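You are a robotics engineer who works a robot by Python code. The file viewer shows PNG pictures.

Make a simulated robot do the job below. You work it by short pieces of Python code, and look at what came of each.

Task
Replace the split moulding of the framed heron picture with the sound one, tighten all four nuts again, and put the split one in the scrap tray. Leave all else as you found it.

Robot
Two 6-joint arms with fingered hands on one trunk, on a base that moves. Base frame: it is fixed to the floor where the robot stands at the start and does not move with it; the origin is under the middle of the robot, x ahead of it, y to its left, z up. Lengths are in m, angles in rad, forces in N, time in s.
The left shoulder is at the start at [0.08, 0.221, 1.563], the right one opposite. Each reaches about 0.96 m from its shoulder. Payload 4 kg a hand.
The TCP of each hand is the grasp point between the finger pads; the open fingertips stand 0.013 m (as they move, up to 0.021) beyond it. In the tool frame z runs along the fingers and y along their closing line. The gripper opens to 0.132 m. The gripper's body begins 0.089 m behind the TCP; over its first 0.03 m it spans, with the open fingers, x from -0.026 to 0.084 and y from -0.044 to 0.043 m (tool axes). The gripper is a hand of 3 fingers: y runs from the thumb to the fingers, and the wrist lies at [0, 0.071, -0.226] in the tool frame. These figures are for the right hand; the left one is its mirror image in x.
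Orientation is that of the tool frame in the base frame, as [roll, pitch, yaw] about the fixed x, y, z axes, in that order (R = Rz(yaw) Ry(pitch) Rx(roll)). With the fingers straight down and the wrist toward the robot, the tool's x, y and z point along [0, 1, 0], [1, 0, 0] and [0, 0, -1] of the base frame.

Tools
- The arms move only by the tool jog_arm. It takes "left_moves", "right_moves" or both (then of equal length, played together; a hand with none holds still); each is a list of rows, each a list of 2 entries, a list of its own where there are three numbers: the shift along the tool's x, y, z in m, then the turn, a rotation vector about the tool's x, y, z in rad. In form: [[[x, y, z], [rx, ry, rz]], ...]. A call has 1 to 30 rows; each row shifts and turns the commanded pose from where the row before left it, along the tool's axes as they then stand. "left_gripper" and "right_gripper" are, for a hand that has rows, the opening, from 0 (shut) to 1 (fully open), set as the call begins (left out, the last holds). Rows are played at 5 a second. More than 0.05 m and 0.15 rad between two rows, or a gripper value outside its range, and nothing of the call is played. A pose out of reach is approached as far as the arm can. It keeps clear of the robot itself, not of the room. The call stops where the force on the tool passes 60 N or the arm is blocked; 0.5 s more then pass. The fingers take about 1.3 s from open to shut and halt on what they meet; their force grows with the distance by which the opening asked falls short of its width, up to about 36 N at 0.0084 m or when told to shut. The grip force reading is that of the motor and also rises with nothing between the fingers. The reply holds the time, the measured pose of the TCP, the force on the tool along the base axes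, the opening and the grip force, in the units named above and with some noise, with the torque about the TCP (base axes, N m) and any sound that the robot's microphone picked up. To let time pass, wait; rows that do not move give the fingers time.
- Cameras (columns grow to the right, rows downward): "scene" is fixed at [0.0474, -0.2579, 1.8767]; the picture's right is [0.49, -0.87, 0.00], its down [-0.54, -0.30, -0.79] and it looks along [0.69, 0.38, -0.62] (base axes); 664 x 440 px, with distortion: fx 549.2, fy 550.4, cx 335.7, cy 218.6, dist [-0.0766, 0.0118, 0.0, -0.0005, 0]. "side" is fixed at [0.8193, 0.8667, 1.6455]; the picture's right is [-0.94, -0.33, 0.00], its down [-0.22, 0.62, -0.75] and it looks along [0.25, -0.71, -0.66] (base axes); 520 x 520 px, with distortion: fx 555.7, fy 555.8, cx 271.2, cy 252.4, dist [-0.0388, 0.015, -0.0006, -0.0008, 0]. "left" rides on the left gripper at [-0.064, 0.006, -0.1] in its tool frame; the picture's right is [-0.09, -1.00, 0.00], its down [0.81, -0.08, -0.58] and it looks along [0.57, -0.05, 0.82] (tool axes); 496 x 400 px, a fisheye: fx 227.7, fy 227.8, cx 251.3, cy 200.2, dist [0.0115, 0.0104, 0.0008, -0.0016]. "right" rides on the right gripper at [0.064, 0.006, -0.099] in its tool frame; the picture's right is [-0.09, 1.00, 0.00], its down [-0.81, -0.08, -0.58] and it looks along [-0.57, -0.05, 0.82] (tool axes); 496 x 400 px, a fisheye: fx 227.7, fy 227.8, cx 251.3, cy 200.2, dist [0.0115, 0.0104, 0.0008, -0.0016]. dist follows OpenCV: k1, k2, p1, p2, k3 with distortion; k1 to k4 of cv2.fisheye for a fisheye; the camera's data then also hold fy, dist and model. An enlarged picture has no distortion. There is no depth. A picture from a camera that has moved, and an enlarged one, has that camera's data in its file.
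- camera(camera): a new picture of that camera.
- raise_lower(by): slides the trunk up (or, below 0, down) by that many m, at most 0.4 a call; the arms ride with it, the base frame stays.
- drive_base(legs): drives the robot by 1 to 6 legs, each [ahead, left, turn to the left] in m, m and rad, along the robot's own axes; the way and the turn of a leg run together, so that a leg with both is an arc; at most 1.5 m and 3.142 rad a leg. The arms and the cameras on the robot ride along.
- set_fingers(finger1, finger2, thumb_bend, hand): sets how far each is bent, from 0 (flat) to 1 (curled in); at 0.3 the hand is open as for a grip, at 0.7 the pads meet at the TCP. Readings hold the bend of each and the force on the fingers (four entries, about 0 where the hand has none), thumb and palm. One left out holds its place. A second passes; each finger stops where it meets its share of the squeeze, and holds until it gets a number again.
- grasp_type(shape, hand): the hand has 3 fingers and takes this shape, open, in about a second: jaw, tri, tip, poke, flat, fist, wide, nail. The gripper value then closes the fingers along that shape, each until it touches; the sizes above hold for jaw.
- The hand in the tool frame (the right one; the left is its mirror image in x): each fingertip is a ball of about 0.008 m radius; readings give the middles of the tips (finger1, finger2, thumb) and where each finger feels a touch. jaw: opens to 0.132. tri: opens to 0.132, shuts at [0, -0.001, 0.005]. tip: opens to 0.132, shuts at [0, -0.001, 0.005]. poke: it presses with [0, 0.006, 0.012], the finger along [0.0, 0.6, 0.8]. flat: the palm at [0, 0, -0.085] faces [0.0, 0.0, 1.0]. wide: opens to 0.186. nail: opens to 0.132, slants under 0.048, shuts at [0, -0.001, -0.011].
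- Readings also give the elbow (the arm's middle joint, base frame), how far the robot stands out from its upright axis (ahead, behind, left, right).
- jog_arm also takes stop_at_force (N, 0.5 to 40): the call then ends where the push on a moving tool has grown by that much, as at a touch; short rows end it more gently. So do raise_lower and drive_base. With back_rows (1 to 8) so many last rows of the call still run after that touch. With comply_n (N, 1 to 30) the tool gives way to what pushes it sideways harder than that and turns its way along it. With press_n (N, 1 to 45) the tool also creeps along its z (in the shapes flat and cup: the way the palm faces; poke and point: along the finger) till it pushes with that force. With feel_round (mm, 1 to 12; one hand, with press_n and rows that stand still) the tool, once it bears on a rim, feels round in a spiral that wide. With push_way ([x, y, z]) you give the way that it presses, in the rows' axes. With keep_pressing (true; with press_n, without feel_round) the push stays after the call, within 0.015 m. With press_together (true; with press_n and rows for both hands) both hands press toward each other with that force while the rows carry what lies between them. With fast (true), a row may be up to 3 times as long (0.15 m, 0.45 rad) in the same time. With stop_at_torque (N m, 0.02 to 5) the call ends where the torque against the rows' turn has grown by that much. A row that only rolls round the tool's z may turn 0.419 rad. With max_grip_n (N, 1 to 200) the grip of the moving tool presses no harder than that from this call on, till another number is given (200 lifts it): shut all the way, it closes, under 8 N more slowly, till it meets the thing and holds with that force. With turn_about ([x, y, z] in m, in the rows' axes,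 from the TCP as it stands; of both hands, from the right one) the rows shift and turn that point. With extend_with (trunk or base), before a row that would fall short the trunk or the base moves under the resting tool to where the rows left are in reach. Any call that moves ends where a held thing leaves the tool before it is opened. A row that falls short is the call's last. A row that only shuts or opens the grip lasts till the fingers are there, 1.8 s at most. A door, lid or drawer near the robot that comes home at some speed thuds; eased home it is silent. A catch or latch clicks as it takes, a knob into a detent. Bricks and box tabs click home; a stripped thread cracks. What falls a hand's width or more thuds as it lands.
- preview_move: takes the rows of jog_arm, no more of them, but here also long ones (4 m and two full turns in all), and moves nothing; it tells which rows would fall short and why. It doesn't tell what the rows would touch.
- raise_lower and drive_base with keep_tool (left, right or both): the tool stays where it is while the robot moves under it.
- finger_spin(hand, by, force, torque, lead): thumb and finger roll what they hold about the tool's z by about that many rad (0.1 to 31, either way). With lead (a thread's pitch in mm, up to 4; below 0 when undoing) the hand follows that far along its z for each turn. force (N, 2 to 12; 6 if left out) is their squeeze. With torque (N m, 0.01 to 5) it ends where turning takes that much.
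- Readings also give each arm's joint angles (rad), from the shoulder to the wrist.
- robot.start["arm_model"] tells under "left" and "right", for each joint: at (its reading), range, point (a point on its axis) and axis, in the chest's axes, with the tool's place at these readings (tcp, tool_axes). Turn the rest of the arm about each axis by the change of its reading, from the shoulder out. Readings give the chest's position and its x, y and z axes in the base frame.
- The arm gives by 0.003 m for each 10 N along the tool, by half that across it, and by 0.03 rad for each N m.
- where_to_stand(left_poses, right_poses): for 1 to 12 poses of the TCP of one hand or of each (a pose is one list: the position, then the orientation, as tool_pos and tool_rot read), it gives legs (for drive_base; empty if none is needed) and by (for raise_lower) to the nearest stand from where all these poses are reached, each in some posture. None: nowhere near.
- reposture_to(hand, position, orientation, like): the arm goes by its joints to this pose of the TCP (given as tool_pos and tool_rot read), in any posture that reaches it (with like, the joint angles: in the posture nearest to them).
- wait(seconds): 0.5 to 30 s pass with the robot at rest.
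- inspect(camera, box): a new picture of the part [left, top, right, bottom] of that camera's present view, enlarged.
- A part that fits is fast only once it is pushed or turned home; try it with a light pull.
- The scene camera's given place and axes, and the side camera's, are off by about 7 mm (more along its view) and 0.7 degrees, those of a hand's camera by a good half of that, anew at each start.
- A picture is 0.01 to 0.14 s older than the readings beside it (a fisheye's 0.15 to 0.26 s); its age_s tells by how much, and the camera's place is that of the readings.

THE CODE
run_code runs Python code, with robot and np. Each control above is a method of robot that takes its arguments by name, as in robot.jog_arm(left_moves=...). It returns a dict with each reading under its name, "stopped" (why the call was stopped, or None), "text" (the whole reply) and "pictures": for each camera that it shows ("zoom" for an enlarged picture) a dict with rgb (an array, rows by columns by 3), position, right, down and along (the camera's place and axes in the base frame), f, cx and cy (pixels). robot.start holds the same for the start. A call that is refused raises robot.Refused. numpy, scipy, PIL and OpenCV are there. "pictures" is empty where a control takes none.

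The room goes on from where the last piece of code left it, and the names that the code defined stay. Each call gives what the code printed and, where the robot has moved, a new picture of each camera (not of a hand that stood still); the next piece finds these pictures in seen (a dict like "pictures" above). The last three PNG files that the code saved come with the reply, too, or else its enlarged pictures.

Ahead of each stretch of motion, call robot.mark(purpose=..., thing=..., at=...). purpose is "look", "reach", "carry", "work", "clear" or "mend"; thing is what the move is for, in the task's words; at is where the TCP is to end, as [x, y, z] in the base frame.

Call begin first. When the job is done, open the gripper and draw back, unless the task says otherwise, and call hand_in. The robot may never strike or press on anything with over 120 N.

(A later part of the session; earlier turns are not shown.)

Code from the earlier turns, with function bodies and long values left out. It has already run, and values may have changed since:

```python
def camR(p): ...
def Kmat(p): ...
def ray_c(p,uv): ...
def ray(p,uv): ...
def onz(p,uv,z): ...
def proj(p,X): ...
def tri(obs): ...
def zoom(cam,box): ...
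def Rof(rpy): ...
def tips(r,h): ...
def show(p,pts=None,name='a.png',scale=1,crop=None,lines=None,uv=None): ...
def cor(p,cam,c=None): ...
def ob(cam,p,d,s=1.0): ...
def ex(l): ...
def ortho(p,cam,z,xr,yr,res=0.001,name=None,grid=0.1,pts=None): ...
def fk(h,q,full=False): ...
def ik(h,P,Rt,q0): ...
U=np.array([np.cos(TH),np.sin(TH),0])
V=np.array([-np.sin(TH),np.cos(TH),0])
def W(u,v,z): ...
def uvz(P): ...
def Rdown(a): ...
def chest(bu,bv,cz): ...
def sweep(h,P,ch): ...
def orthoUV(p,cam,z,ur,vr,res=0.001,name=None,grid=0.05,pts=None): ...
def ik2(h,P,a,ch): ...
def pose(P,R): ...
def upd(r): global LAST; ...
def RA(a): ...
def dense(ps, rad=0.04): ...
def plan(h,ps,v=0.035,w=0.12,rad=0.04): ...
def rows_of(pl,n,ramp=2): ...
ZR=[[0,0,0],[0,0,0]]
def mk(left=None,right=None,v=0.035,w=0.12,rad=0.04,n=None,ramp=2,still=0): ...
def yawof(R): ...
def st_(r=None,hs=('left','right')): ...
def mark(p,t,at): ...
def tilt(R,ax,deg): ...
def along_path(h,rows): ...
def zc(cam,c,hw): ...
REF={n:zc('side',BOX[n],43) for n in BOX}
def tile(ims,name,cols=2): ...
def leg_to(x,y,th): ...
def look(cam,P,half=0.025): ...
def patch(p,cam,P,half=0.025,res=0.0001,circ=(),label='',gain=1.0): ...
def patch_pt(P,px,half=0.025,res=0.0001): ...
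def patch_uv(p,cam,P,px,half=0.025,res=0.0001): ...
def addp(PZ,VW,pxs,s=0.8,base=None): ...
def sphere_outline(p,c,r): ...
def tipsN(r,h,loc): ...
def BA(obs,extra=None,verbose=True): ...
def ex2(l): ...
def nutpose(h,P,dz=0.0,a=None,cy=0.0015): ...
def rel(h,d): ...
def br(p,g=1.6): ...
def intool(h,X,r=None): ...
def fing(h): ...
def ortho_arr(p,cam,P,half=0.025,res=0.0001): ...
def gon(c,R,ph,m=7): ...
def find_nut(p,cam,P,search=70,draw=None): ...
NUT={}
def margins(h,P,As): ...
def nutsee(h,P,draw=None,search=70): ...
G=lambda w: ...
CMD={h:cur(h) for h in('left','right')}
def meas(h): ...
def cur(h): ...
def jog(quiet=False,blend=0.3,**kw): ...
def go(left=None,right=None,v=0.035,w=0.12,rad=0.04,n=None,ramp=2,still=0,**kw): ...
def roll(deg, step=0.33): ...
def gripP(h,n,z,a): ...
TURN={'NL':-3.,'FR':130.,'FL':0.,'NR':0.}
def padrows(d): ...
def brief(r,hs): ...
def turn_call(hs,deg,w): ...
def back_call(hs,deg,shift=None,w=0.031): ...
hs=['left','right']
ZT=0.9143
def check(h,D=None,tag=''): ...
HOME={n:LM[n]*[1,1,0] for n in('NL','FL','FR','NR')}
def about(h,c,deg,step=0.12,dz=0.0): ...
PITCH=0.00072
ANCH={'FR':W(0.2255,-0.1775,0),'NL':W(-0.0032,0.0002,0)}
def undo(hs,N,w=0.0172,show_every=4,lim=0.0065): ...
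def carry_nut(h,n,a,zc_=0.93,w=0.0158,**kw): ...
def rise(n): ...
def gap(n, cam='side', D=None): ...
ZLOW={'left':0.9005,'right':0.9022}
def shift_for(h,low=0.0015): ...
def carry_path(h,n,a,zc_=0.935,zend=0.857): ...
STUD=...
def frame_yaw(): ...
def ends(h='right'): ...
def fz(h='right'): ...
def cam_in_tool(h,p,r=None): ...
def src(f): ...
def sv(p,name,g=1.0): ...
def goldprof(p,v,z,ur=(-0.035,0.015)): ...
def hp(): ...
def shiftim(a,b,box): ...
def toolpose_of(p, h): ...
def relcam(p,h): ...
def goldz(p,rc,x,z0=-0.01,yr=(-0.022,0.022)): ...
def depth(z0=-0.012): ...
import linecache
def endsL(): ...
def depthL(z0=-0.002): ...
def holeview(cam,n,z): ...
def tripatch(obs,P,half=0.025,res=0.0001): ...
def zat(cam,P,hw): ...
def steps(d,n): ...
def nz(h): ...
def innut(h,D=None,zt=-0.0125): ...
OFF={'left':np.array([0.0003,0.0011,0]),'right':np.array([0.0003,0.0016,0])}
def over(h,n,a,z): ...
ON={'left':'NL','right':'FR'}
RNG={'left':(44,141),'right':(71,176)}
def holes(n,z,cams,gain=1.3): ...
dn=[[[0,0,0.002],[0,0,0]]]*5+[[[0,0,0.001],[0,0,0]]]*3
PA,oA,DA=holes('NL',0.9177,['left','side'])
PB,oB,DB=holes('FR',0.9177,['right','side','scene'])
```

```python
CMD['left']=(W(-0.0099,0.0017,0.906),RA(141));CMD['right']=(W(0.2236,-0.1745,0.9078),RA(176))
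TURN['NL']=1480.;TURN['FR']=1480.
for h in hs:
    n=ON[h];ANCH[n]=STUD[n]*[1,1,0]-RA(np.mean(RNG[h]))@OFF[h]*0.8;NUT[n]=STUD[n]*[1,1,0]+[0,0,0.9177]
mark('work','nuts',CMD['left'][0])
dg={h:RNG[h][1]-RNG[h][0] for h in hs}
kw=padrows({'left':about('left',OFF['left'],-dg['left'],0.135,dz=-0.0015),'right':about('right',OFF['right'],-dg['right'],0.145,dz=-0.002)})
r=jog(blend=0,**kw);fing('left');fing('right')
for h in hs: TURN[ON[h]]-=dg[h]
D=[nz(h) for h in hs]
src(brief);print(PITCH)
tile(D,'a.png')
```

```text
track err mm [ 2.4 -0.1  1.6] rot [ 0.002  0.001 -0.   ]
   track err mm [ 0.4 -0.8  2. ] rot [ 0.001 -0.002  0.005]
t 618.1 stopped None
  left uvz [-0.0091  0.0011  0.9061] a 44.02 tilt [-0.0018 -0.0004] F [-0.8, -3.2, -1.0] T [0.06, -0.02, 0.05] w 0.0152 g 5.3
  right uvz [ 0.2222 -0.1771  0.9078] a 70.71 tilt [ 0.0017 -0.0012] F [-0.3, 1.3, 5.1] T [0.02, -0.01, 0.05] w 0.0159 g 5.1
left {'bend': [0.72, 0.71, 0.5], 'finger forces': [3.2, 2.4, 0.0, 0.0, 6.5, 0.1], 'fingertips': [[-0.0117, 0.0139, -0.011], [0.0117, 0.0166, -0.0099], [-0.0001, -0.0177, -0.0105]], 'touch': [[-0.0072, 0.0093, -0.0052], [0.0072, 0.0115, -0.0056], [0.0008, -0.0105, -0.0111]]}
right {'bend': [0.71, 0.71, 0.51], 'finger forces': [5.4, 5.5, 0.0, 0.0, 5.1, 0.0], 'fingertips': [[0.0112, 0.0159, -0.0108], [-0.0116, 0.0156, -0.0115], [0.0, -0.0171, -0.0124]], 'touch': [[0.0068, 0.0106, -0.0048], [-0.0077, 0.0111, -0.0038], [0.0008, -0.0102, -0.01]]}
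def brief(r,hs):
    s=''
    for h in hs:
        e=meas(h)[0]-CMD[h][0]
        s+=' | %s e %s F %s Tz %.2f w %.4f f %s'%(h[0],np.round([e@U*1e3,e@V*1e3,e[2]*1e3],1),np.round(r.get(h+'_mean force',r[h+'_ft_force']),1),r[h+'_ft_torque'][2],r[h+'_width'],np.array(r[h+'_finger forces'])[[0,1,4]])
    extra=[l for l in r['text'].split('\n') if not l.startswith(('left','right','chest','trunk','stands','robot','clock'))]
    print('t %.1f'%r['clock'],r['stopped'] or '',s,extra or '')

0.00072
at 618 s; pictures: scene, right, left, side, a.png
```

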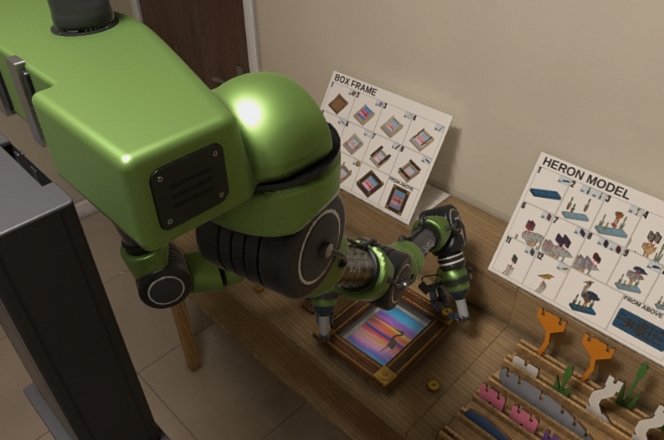

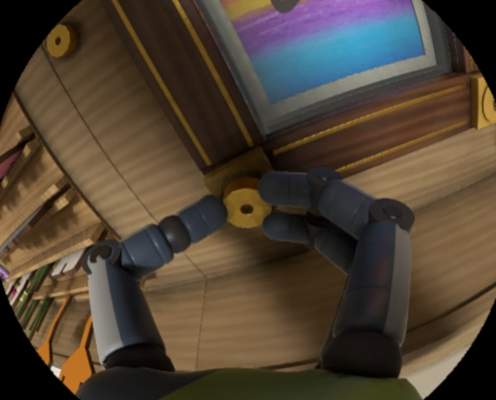

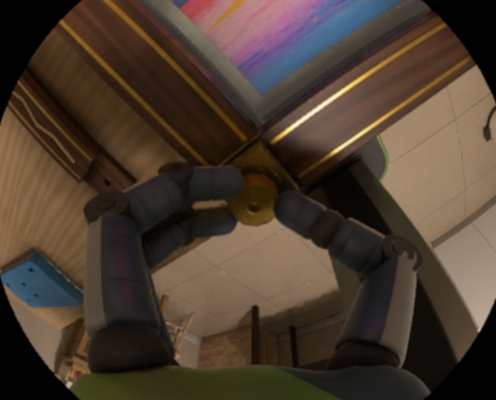

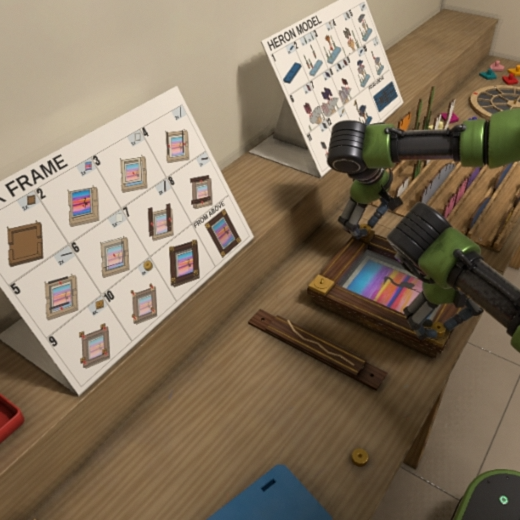

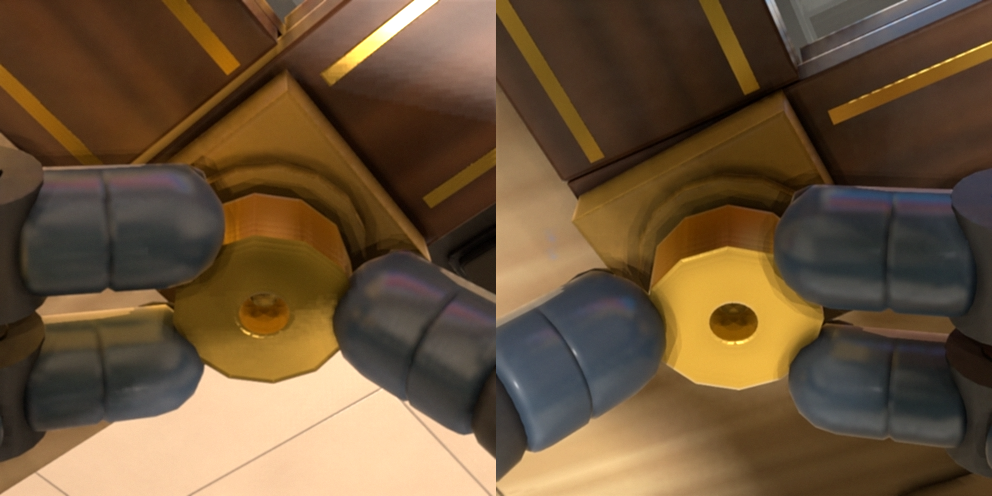

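```python
def shiftT(h):
    n=ON[h];P,R=CMD[h];e=(ANCH[n]-P)*[1,1,0];dz=ZLOW[h]+max(0,rise(n)-0.0005)-P[2]
    return (e if np.linalg.norm(e)>0.0005 else e*0)+[0,0,dz if abs(dz)>0.0006 else 0]
def height(n,cam,D=None):
    z0=ZT+max(0,rise(n));P=STUD[n]*[1,1,0]+[0,0,z0];p=look(cam,P);X,R_,ph,s=find_nut(p,cam,P,60,D)
    o=np.array(cor(p,cam)['position']);g=((o-X)/(o-X)[2])[:2];d=(P-X)[:2];dz=d@g/(g@g);res=d-dz*g
    print('     %s %s z %.4f res %.1f mm R %.2f ph %.1f s %.2f'%(n,cam,z0+dz,np.linalg.norm(res)*1e3,R_*1e3,ph,s));return z0+dz,ph,s
def backT(hs): 
    return back_call(hs,{h:RNG[h][1]-yawof(CMD[h][1]) for h in hs},{h:shiftT(h) for h in hs})
def runT(hs,N,w=0.0162,D=None,tlim=0.12):
    for k in range(N):
        r=turn_call(hs,{h:RNG[h][0]-RNG[h][1] for h in hs},w)
        bad=r['stopped'] or max(np.linalg.norm(meas(h)[0]-CMD[h][0]) for h in hs)>0.006 or max(r[h+'_ft_torque'][2] for h in hs)>tlim
        if bad: print('HOLD');return False
        backT(hs)
        for h in hs: check(h)
    return True
print(yawof(CMD['left'][1]),yawof(CMD['right'][1]))
backT(hs);st_()
D=[]
for n,cam in(('NL','side'),('FR','side'),('FR','scene')): height(n,cam,D)
for h in hs: check(h)
runT(hs,3)
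for n,cam in(('NL','side'),('FR','side'),('FR','scene')): height(n,cam,D)
tile(D,'a.png',3)
```

```text
44.0 71.0
t 621.8 stopped None
  left uvz [-0.0065  0.0008  0.9034] a 141.26 tilt [-0.001  -0.0069] F [-0.6, 0.4, 0.7] T [-0.01, 0.02, 0.02] w 0.032 g 0.1
  right uvz [ 0.2233 -0.1784  0.9053] a 175.63 tilt [-0.0018 -0.0029] F [0.4, -0.3, 0.2] T [0.03, 0.01, -0.01] w 0.0302 g 0.0
     NL side z 0.9184 res 0.2 mm R 12.52 ph 25.4 s 0.30
     FR side z 0.9179 res 0.6 mm R 12.37 ph 6.9 s 0.31
     FR scene z 0.9181 res 0.5 mm R 12.35 ph 10.4 s 0.23
     NL turn 1383 uvz [-0.0062  0.0016  0.9171] R 12.35 ph 25.1 s 0.35 tool [ -0.8   0.2 -13.7] 
     FR turn 1375 uvz [ 0.223  -0.1752  0.9171] R 12.55 ph 8.4 s 0.31 tool [ -3.2   0.6 -11.8] 
t 624.9   | l e [ 0.4 -1.1 -0.3] F [-2.8 -3.8 -0.9] Tz 0.03 w 0.0181 f [0.  1.2 4.4] | r e [-1.2 -0.9 -1.8] F [-2.   2.1  0.7] Tz 0.02 w 0.0187 f [3.7 1.2 3.3] 
     NL turn 1286 uvz [-0.0092  0.0026  0.9169] R 12.26 ph 24.4 s 0.34 tool [  0.3   2.5 -12.2] 
     FR turn 1270 uvz [ 0.2224 -0.1748  0.9168] R 12.55 ph 15.0 s 0.31 tool [ -2.1   0.7 -12.7] 
t 630.7   | l e [ 1.3 -0.6  0.3] F [-1.7 -2.5 -0.3] Tz 0.08 w 0.0177 f [0.1 1.8 5.1] | r e [ 0.5 -0.9 -1.5] F [-3.   0.5 -0.2] Tz 0.01 w 0.0185 f [2.9 1.5 3.6] 
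     NL turn 1189 uvz [-0.0096  0.0024  0.9167] R 12.64 ph 27.3 s 0.35 tool [  1.2   3.  -12.5] 
     FR turn 1165 uvz [ 0.2213 -0.1755  0.9166] R 12.50 ph 8.9 s 0.31 tool [ -0.7   2.6 -13. ] 
t 636.6   | l e [1.1 0.2 0.3] F [-3.6 -1.5  0.2] Tz 0.04 w 0.0174 f [0.5 2.1 4.8] | r e [-1.2 -1.  -0.8] F [ 0.4  2.5 -0.2] Tz 0.04 w 0.0171 f [3.5 3.9 3.1] 
     NL turn 1092 uvz [-0.0079  0.0028  0.9165] R 12.36 ph 23.7 s 0.34 tool [ -0.2   0.3 -13. ] 
     FR turn 1060 uvz [ 0.2225 -0.1771  0.9164] R 12.50 ph 6.8 s 0.30 tool [ -0.3   0.9 -12.6] 
     NL side z 0.9167 res 1.5 mm R 12.52 ph 24.2 s 0.31
     FR side z 0.9172 res 0.6 mm R 12.38 ph 6.3 s 0.31
     FR scene z 0.9172 res 0.8 mm R 12.26 ph 8.0 s 0.24
at 640 s; pictures: scene, right, left, side, a.png
```

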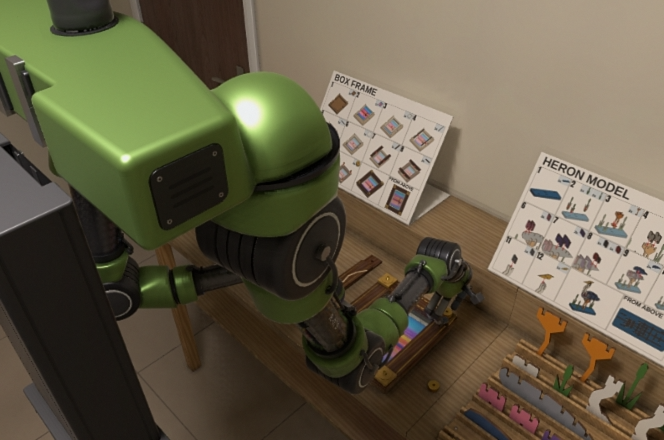

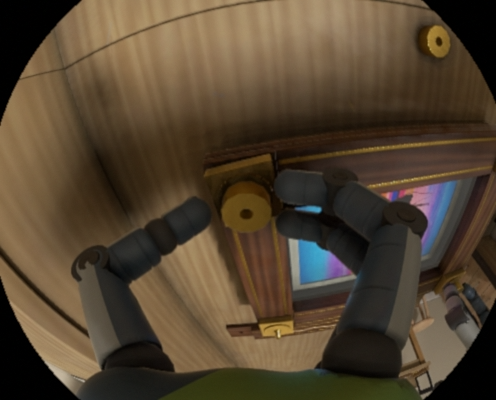

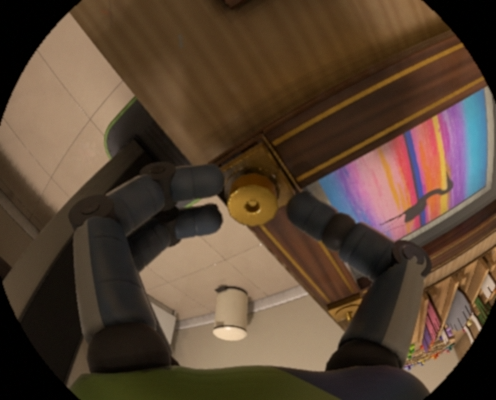

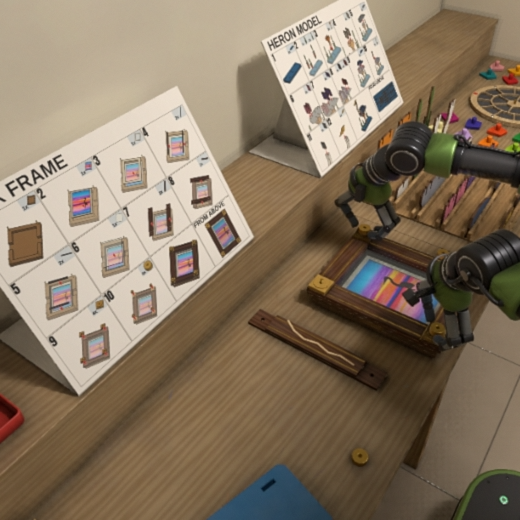

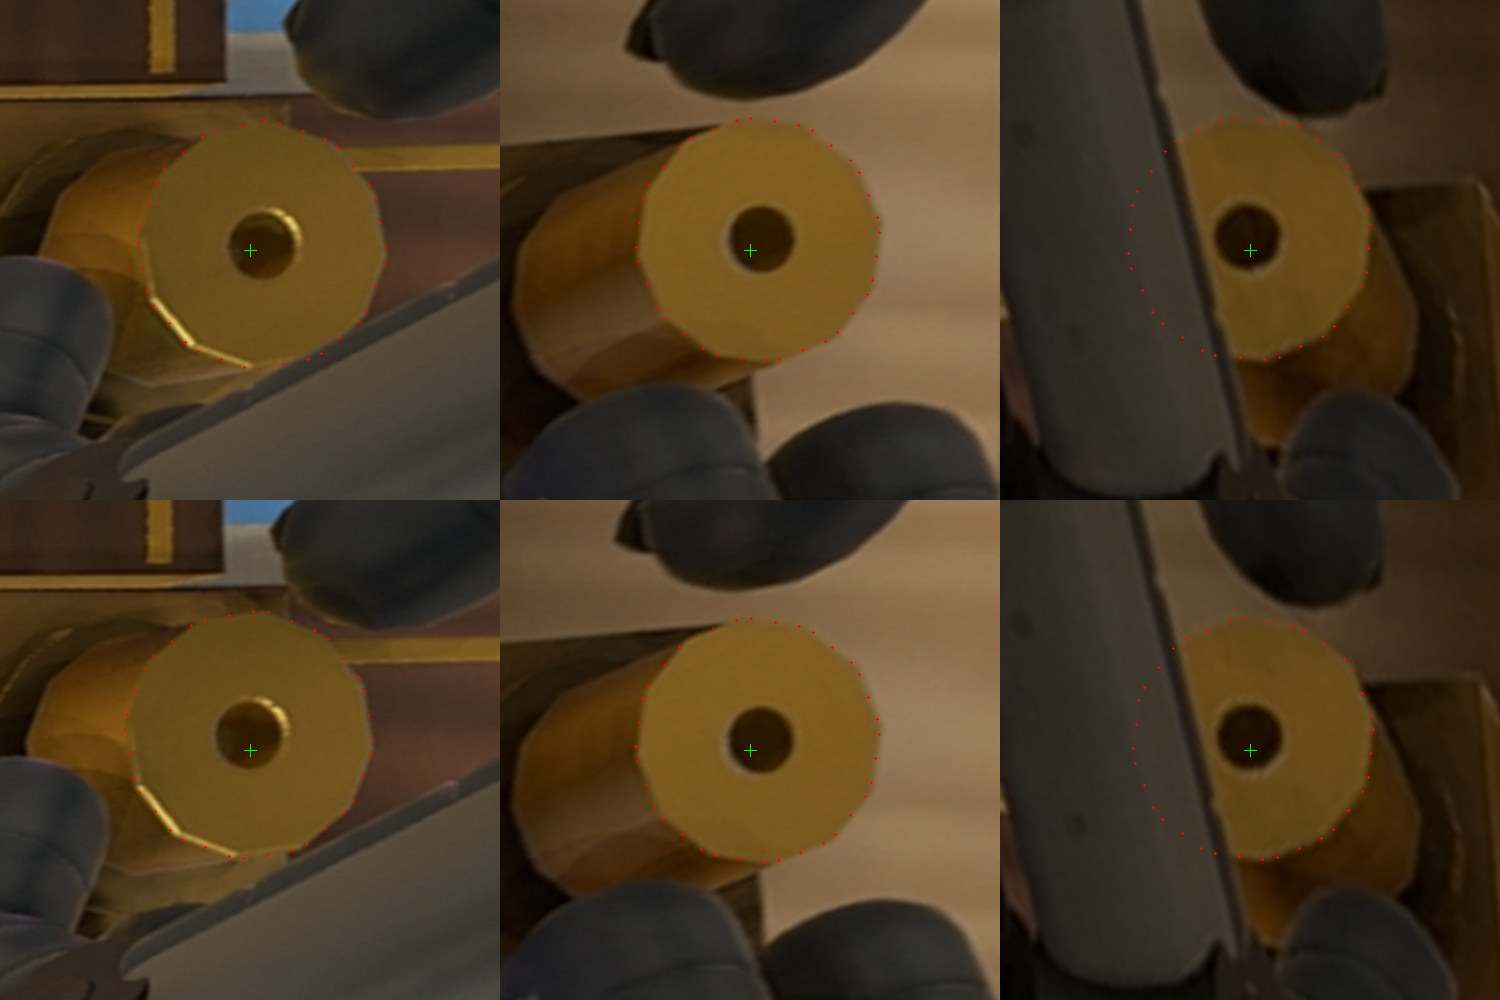

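```python
ANCH['NL']=ANCH['NL']-0.0002*U-0.0008*V;ANCH['FR']=ANCH['FR']-0.0003*U+0.0004*V
def studs(ns,D=None):
    for cam,n in ns:
        p=look(cam,STUD[n]-[0,0,0.004],0.03);D.append(patch(p,cam,STUD[n],circ=(0.0019,),label='%s %s'%(n,cam),gain=1.2))
runT(hs,5)
D=[]
for n,cam in(('NL','side'),('FR','side'),('FR','scene')): height(n,cam,D)
studs([('side','FL'),('scene','FL'),('scene','NR')],D)
tile(D,'a.png',3)
```

```text
t 642.4   | l e [-0.3  0.3  0.9] F [-1.5  1.8 -0.2] Tz 0.02 w 0.0175 f [1.1 3.9 3.7] | r e [ 0.2 -1.7 -1.5] F [-1.6  0.9  0. ] Tz 0.01 w 0.0181 f [2.7 1.3 3.1] 
     NL turn 995 uvz [-0.0067  0.0054  0.9163] R 12.25 ph 20.4 s 0.34 tool [ -3.6   2.4 -14. ] 
     FR turn 955 uvz [ 0.2223 -0.177   0.9162] R 12.51 ph 10.1 s 0.31 tool [  2.    0.9 -13.7] 
t 648.2   | l e [1.1 1.9 0.3] F [-2.1  1.8 -0.4] Tz 0.00 w 0.0166 f [0.9 3.1 3.4] | r e [ 1.1  0.2 -0.5] F [ 1.3 -1.  -0.1] Tz 0.02 w 0.0181 f [1.2 1.5 2.4] 
     NL turn 898 uvz [-0.0089  0.0033  0.9161] R 12.32 ph 21.2 s 0.30 tool [ -0.5   2.2 -11.3] 
     FR turn 850 uvz [ 0.223  -0.1763  0.916 ] R 12.58 ph 5.5 s 0.31 tool [  0.5   1.  -12.5] 
t 654.2   | l e [0.7 0.6 0.8] F [-2.8  3.3  0. ] Tz 0.03 w 0.0176 f [1.7 4.2 3.3] | r e [ 1.4 -1.5 -0.3] F [ 0.  -1.7  0.3] Tz 0.03 w 0.0174 f [1.9 2.1 4.7] 
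     NL turn 801 uvz [-0.0084  0.0042  0.9159] R 12.51 ph 29.5 s 0.34 tool [ -2.8   2.  -13.4] 
     FR turn 745 uvz [ 0.2223 -0.1756  0.9158] R 12.49 ph 2.4 s 0.32 tool [  0.3   2.5 -12.3] 
t 661.1   | l e [0.2 1.4 1.1] F [-1.5  4.  -0.1] Tz 0.02 w 0.0178 f [1.7 3.9 2.8] | r e [ 1.1 -1.2 -0.4] F [-1.5 -3.2  0.2] Tz 0.00 w 0.0180 f [1.3 0.7 4.2] 
     NL turn 704 uvz [-0.0078  0.0033  0.9157] R 12.19 ph 28.4 s 0.30 tool [ -2.8   1.3 -12.9] 
     FR turn 640 uvz [ 0.2218 -0.1764  0.9156] R 12.50 ph 16.9 s 0.33 tool [  0.5   2.2 -10.8] 
t 666.8   | l e [0.4 1.4 0.7] F [-2.4  1.7  0.1] Tz 0.04 w 0.0181 f [1.2 3.  3.8] | r e [ 0.1 -0.2 -1.1] F [-0.3  1.2  0.5] Tz -0.02 w 0.0174 f [3.2 2.2 3.3] 
     NL turn 607 uvz [-0.0078  0.0053  0.9155] R 12.48 ph 29.4 s 0.32 tool [ -3.5   1.8 -13.3] 
     FR turn 535 uvz [ 0.2215 -0.173   0.9154] R 12.76 ph 6.7 s 0.32 tool [ -2.9   2.8 -12.4] 
     NL side z 0.9154 res 1.6 mm R 12.54 ph 28.2 s 0.34
     FR side z 0.9160 res 0.6 mm R 12.39 ph 6.3 s 0.33
     FR scene z 0.9163 res 0.7 mm R 12.57 ph 9.0 s 0.26
at 670 s; pictures: scene, side, a.png
```

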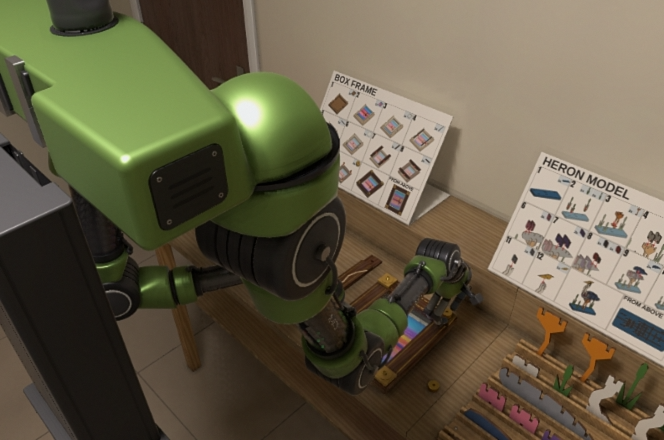

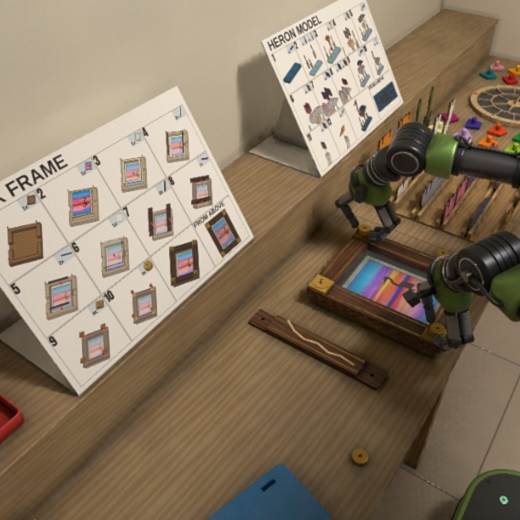

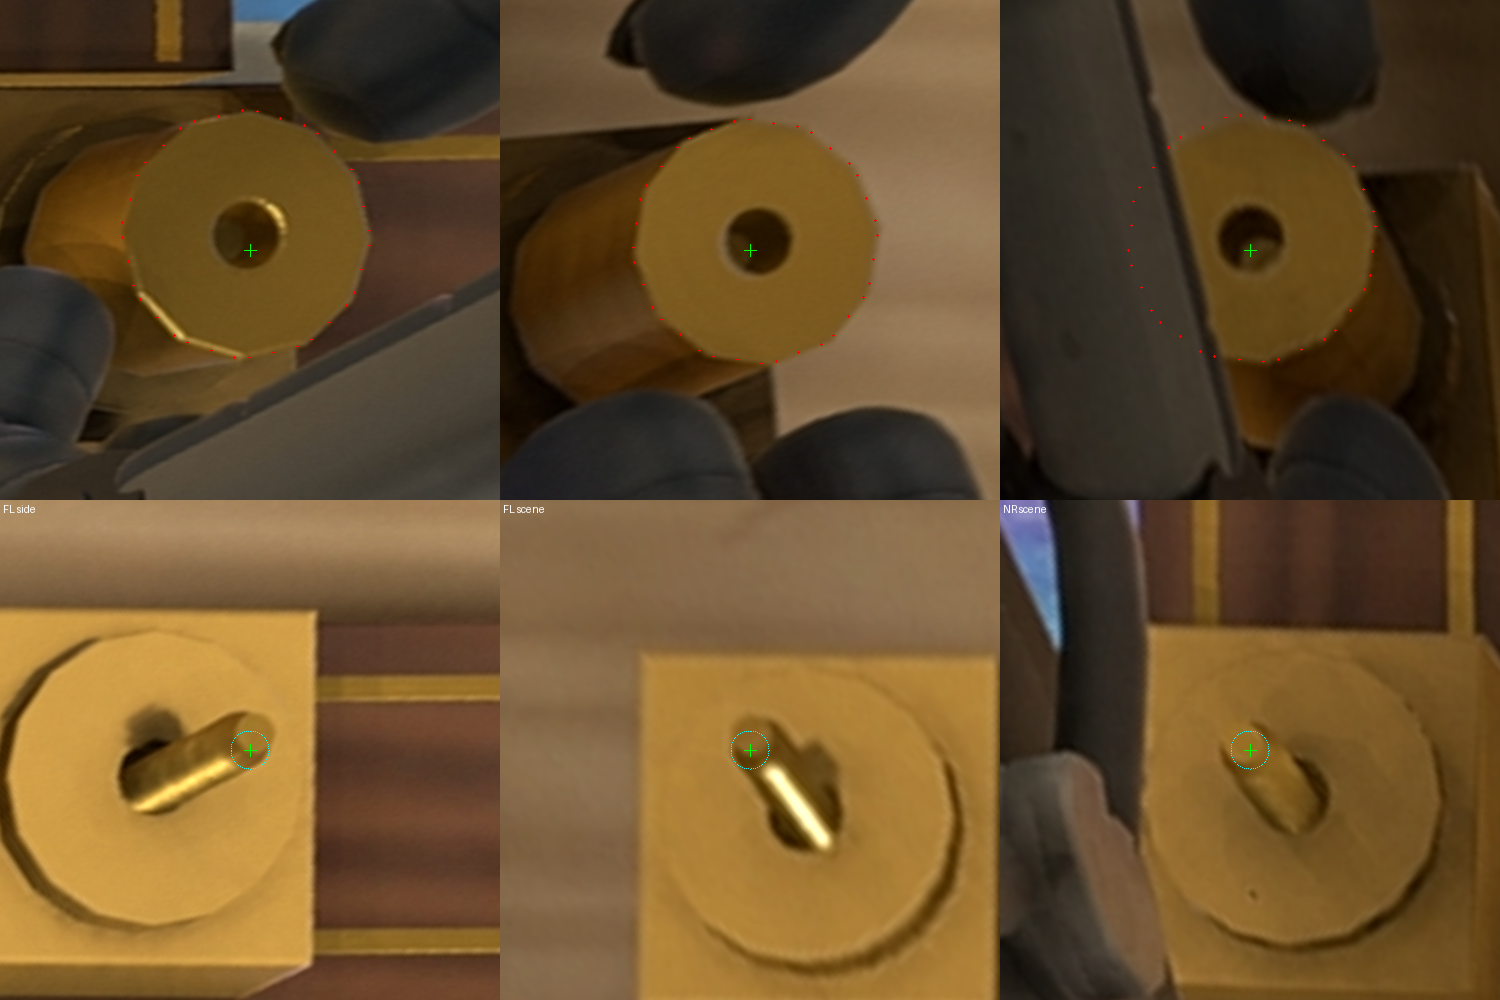

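```python
def moveframe(d):
    for n,(a,b) in d.items(): STUD[n]=STUD[n]+a*1e-3*U+b*1e-3*V
moveframe({'FL':(1.5,-0.4),'NR':(0.5,0.6),'NL':(1.5,0.6),'FR':(0.5,-0.4)})
ANCH['NL']=ANCH['NL']+0.0003*U+0.0012*V
runT(hs,3)
D=[]
for n,cam in(('NL','side'),('FR','side'),('FR','scene')): height(n,cam,D)
studs([('side','FL'),('scene','FL'),('scene','NR')],D)
tile(D,'a.png',3)
```

```text
t 673.2   | l e [-0.4  1.1  1.4] F [-1.5  3.3  0.2] Tz 0.04 w 0.0180 f [1.3 4.3 3.4] | r e [ 1.  -1.  -0.3] F [-1.  -2.8 -0.5] Tz 0.04 w 0.0182 f [0.7 0.8 3.4] 
     NL turn 510 uvz [-0.0072  0.0049  0.9153] R 12.51 ph 29.0 s 0.33 tool [ -3.1   2.1 -14.6] 
     FR turn 430 uvz [ 0.2227 -0.1746  0.9152] R 12.69 ph 10.4 s 0.34 tool [ -1.5  -0.1 -13. ] 
t 679.2   | l e [-0.3  1.   0.1] F [-1.7  1.4 -0.5] Tz 0.00 w 0.0179 f [0.6 3.4 3.7] | r e [-0.  -1.2 -0.9] F [ 1.1 -3.7 -0.6] Tz 0.01 w 0.0175 f [0.8 2.1 4.8] 
     NL turn 413 uvz [-0.008   0.0043  0.9151] R 12.19 ph 24.9 s 0.32 tool [ -1.6   2.4 -12.3] 
     FR turn 325 uvz [ 0.2227 -0.1762  0.915 ] R 12.57 ph 6.4 s 0.34 tool [  0.2   0.7 -11.8] 
t 686.0   | l e [-0.5 -0.4  1.1] F [-2.5  0.1  0.2] Tz 0.01 w 0.0183 f [0.5 3.3 3.7] | r e [-0.2 -1.2 -0.7] F [-0.4 -1.3  0.5] Tz 0.03 w 0.0175 f [2.6 0.7 4.8] 
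     NL turn 316 uvz [-0.009   0.003   0.9149] R 12.19 ph 24.2 s 0.32 tool [  1.3   1.8 -11.8] 
     FR turn 220 uvz [ 0.2238 -0.1761  0.9147] R 12.62 ph 2.7 s 0.35 tool [  0.9  -0.7 -12. ] 
     NL side z 0.9146 res 0.2 mm R 12.53 ph 24.0 s 0.32
     FR side z 0.9148 res 0.5 mm R 12.42 ph 1.2 s 0.33
     FR scene z 0.9141 res 0.1 mm R 12.23 ph 2.5 s 0.25
at 689 s; pictures: scene, side, a.png
```

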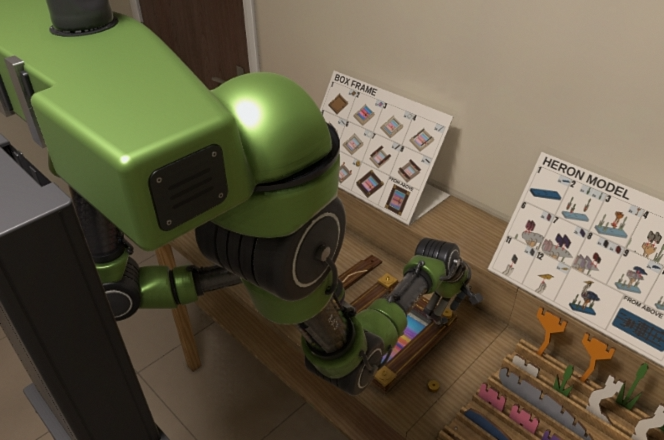

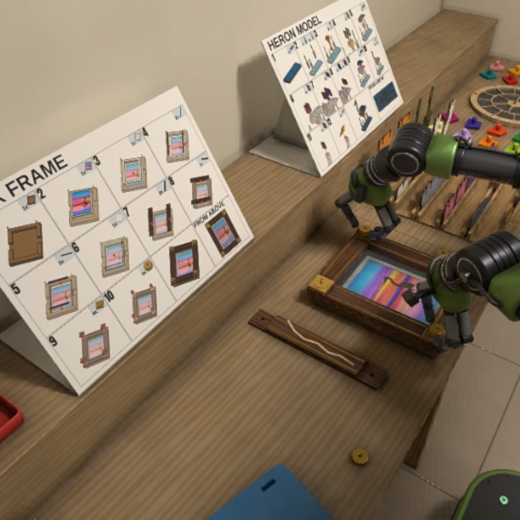

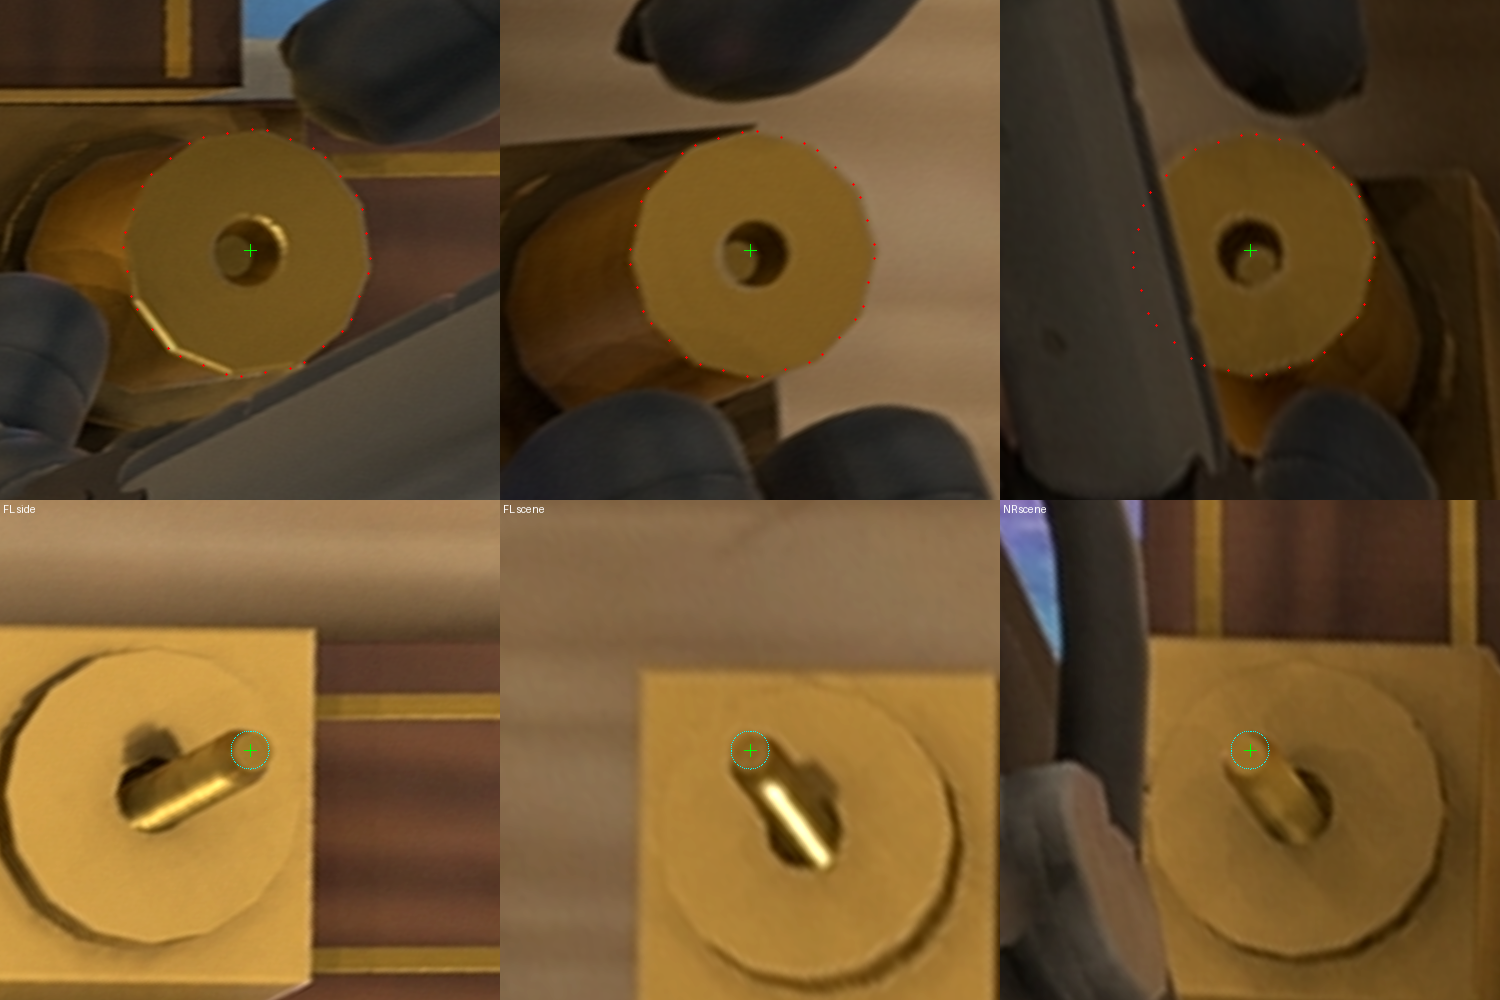

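```python
print(REF.keys(),{n:uvz(v) for n,v in HOME.items()})
D=[]
for n in ('NL','FR','FL','NR'):
    D.append(patch(REF[n],'side',HOME[n]*[1,1,0]+[0,0,ZT],half=0.02,label='start '+n,gain=1.6))
for n in ('NL','FR'):
    P=STUD[n]*[1,1,0]+[0,0,ZT];p=look('side',P);D.append(patch(p,'side',P,half=0.02,label='now '+n,gain=1.6))
tile(D,'a.png',4)
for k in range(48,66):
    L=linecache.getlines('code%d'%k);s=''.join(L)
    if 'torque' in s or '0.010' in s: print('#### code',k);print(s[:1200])
```

```text
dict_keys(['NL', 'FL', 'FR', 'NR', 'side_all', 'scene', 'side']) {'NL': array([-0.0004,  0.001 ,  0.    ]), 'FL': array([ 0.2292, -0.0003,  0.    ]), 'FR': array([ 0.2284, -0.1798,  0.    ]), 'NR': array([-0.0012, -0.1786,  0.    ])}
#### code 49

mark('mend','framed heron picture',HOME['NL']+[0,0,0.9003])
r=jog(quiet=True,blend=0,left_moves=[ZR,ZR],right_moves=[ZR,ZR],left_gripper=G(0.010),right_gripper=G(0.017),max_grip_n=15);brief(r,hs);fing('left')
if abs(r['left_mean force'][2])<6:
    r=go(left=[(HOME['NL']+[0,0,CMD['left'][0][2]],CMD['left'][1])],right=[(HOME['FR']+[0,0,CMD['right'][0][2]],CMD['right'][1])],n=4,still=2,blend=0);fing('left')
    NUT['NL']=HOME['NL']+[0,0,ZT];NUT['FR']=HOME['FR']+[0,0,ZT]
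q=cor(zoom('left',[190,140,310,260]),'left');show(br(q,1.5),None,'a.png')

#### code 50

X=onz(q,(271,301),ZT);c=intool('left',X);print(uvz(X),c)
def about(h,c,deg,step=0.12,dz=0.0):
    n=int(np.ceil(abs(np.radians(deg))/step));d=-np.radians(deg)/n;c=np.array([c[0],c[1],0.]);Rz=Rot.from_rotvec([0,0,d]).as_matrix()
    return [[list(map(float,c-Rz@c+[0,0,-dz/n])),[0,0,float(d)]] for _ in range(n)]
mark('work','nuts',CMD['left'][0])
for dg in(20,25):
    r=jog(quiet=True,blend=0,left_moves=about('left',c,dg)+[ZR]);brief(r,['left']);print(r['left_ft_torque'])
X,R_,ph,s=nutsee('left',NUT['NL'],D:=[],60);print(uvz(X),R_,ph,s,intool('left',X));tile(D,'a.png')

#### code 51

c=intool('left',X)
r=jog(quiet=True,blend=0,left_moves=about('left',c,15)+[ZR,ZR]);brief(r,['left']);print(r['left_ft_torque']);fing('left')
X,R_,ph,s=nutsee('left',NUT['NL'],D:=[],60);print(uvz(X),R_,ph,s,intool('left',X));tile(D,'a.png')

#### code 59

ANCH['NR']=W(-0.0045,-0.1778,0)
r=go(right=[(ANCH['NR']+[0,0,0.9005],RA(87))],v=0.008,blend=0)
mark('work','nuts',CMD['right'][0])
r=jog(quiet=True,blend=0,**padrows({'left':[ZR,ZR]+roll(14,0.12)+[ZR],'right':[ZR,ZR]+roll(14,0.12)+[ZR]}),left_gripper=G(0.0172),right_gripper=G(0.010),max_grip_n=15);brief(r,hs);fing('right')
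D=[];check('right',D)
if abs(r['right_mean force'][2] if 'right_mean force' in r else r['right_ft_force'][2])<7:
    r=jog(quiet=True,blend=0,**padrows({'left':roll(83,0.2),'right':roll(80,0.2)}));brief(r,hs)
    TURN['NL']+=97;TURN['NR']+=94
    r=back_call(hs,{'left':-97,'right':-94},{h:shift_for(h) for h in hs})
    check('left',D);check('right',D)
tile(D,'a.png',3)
at 689 s; pictures: a.png
```

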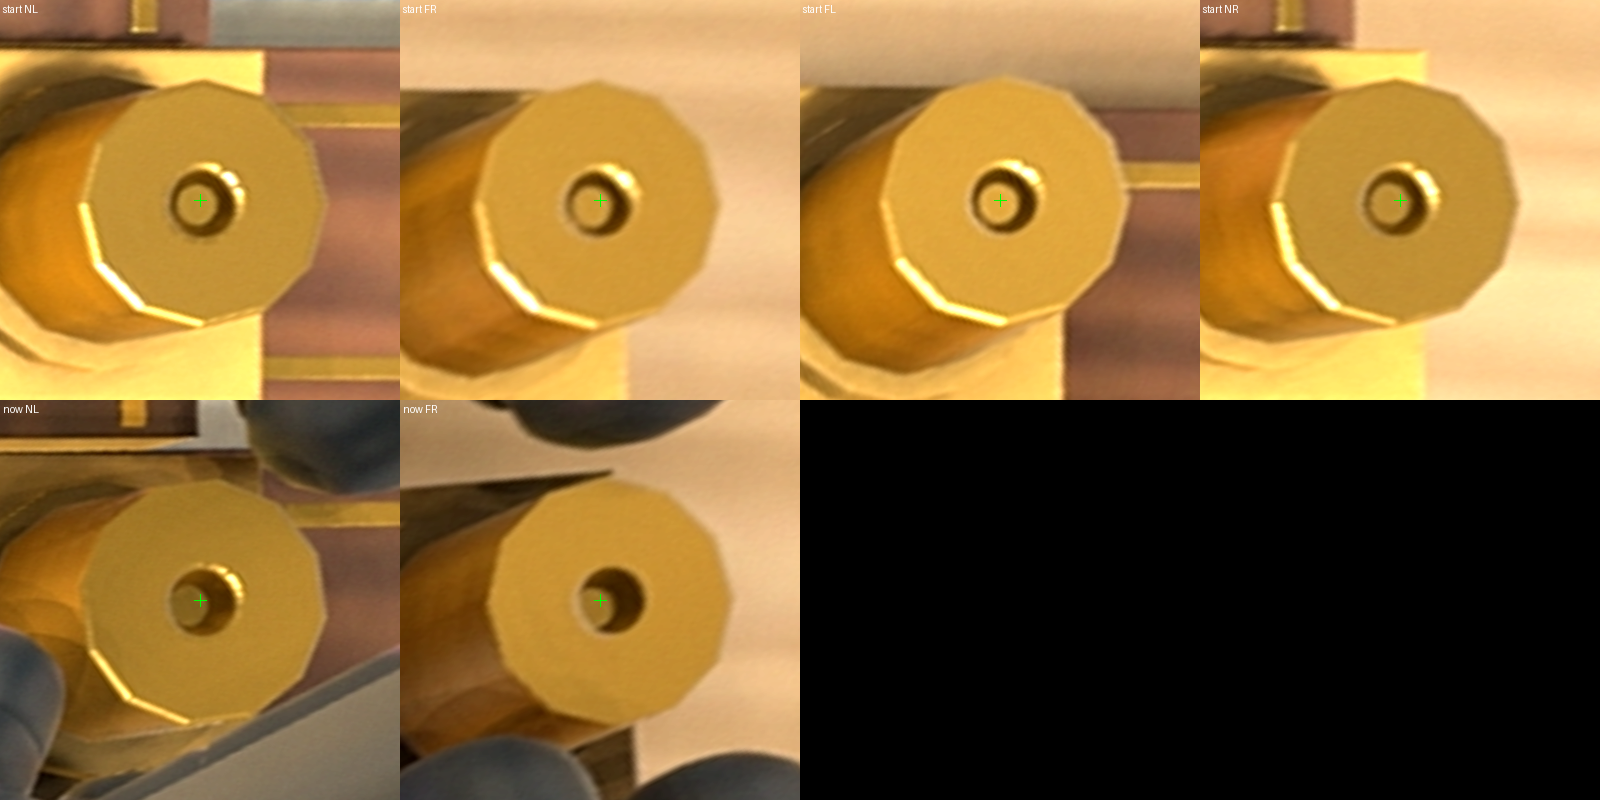

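```python
TURN['NL']=330.;TURN['FR']=340.
def depthview(ns,D):
    for n,cam in ns:
        P=STUD[n]*[1,1,0]+[0,0,ZT];p=look(cam,P);D.append(patch(p,cam,P,half=0.02,label='now %s %s'%(n,cam),gain=1.6))
ok=runT(hs,2,tlim=0.09)
D=[];depthview([('NL','side'),('FR','side'),('FR','scene')],D);tile(D,'a.png',3)
```

```text
t 691.8   | l e [ 1.3 -0.   0.1] F [-1.9  1.1  0. ] Tz 0.02 w 0.0171 f [0.8 2.7 3.1] | r e [-0.1 -1.  -0.9] F [-0.5 -1.6  0.2] Tz 0.02 w 0.0181 f [1.  1.  2.8] 
     NL turn 233 uvz [-0.0078  0.0035  0.9148] R 12.28 ph 20.4 s 0.33 tool [ -0.5   1.1 -12.5] 
     FR turn 235 uvz [ 0.2226 -0.1763  0.9148] R 12.48 ph 8.5 s 0.33 tool [  1.2   1.4 -12.1] 
t 697.6   | l e [-0.3  0.5 -0.2] F [-1.7  1.8  2.5] Tz 0.01 w 0.0169 f [0.9 3.  3.2] | r e [-0.1 -1.  -0.6] F [-0.9 -3.3  0.6] Tz 0.01 w 0.0182 f [1.7 0.4 4.1] 
     NL turn 136 uvz [-0.0073  0.0051  0.9146] R 12.36 ph 22.1 s 0.32 tool [ -2.4   1.4 -13.4] 
     FR turn 130 uvz [ 0.2208 -0.1772  0.9146] R 12.50 ph 6.2 s 0.34 tool [  1.5   2.  -12.3]
at 701 s; pictures: scene, side, a.png
```

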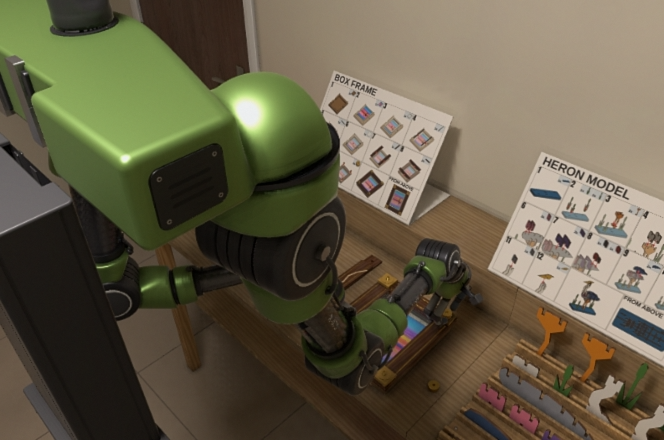

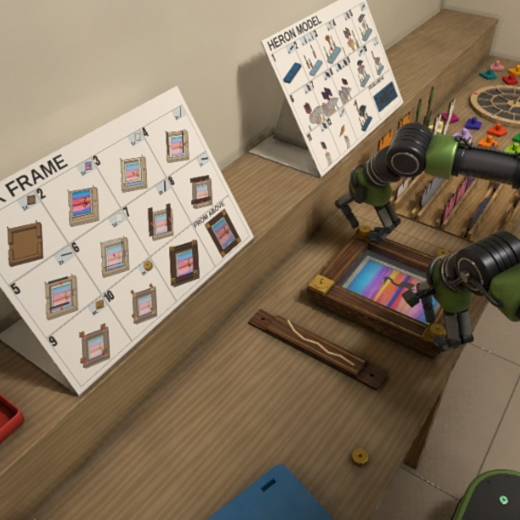

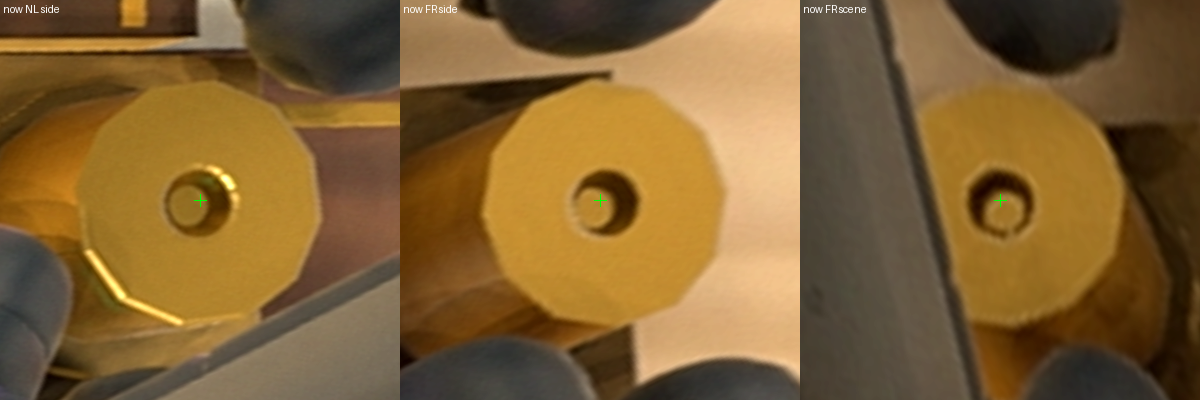

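```python
def firm(hs):
    kw={h+'_moves':[ZR]*5 for h in hs};kw.update({h+'_gripper':G(0.010) for h in hs})
    r=jog(quiet=True,blend=0,max_grip_n=15,**kw);brief(r,hs);return r
def phase(h,D=None):
    X,R_,ph,s=nutsee(h,STUD[ON[h]]*[1,1,0]+[0,0,ZT],D,50);return round(ph,1),round(s,2)
def twist(dg,tq,step=0.14,D=None):
    hs_=list(dg);a0={h:yawof(meas(h)[1]) for h in hs_}
    kw=padrows({h:about(h,OFF[h]*0.0,-dg[h],step) for h in hs_});kw={k:v+[ZR,ZR] for k,v in kw.items()}
    r=jog(quiet=True,blend=0,stop_at_torque=tq,**kw);brief(r,hs_)
    for h in hs_:
        a1=yawof(meas(h)[1]);TURN[ON[h]]-=a0[h]-a1;print('    ',ON[h],'a %.1f -> %.1f'%(a0[h],a1),'T',r[h+'_ft_torque'],'phase',phase(h,D))
    return r
firm(hs);print([phase(h) for h in hs])
D=[];r=twist({'left':48,'right':52},0.14,D=D)
if not r['stopped']: r=twist({'left':48,'right':52},0.12,D=D)
tile(D,'a.png',2)
```

```text
t 703.0   | l e [1.5 0.8 0. ] F [ 0.1 -0.   0. ] Tz -0.03 w 0.0173 f [5.3 4.  8.4] | r e [ 1.2 -0.8 -1.7] F [ 1.  -0.4  0.1] Tz -0.05 w 0.0172 f [2.9 4.9 9.2] 
[(np.float64(23.0), np.float64(0.29)), (np.float64(6.7), np.float64(0.27))]
t 705.2   | l e [-0.8  0.9 -0.4] F [-2.9  0.6  0.1] Tz 0.01 w 0.0168 f [ 7.4  8.8 12. ] | r e [-1.5 -0.4 -0.4] F [-0.6 -1.5 -0.1] Tz 0.05 w 0.0170 f [3.9 4.9 8.5] 
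     NL a 140.8 -> 92.9 T [0.1, -0.05, 0.01] phase (np.float64(6.2), np.float64(0.43))
     FR a 175.7 -> 123.7 T [0.04, 0.01, 0.05] phase (np.float64(16.8), np.float64(0.36))
t 707.3   | l e [-0.7  1.3  1.1] F [-2.6  0.7  0. ] Tz 0.03 w 0.0171 f [ 6.8  7.6 12.7] | r e [ 0.4 -0.3 -2.6] F [-2.9  0.9  0.5] Tz 0.05 w 0.0166 f [ 6.8  8.2 13.4] 
     NL a 92.9 -> 45.1 T [0.05, -0.08, 0.03] phase (np.float64(17.9), np.float64(0.3))
     FR a 123.7 -> 71.9 T [0.08, -0.07, 0.05] phase (np.float64(26.4), np.float64(0.37))
at 707 s; pictures: scene, right, left, side, a.png
```

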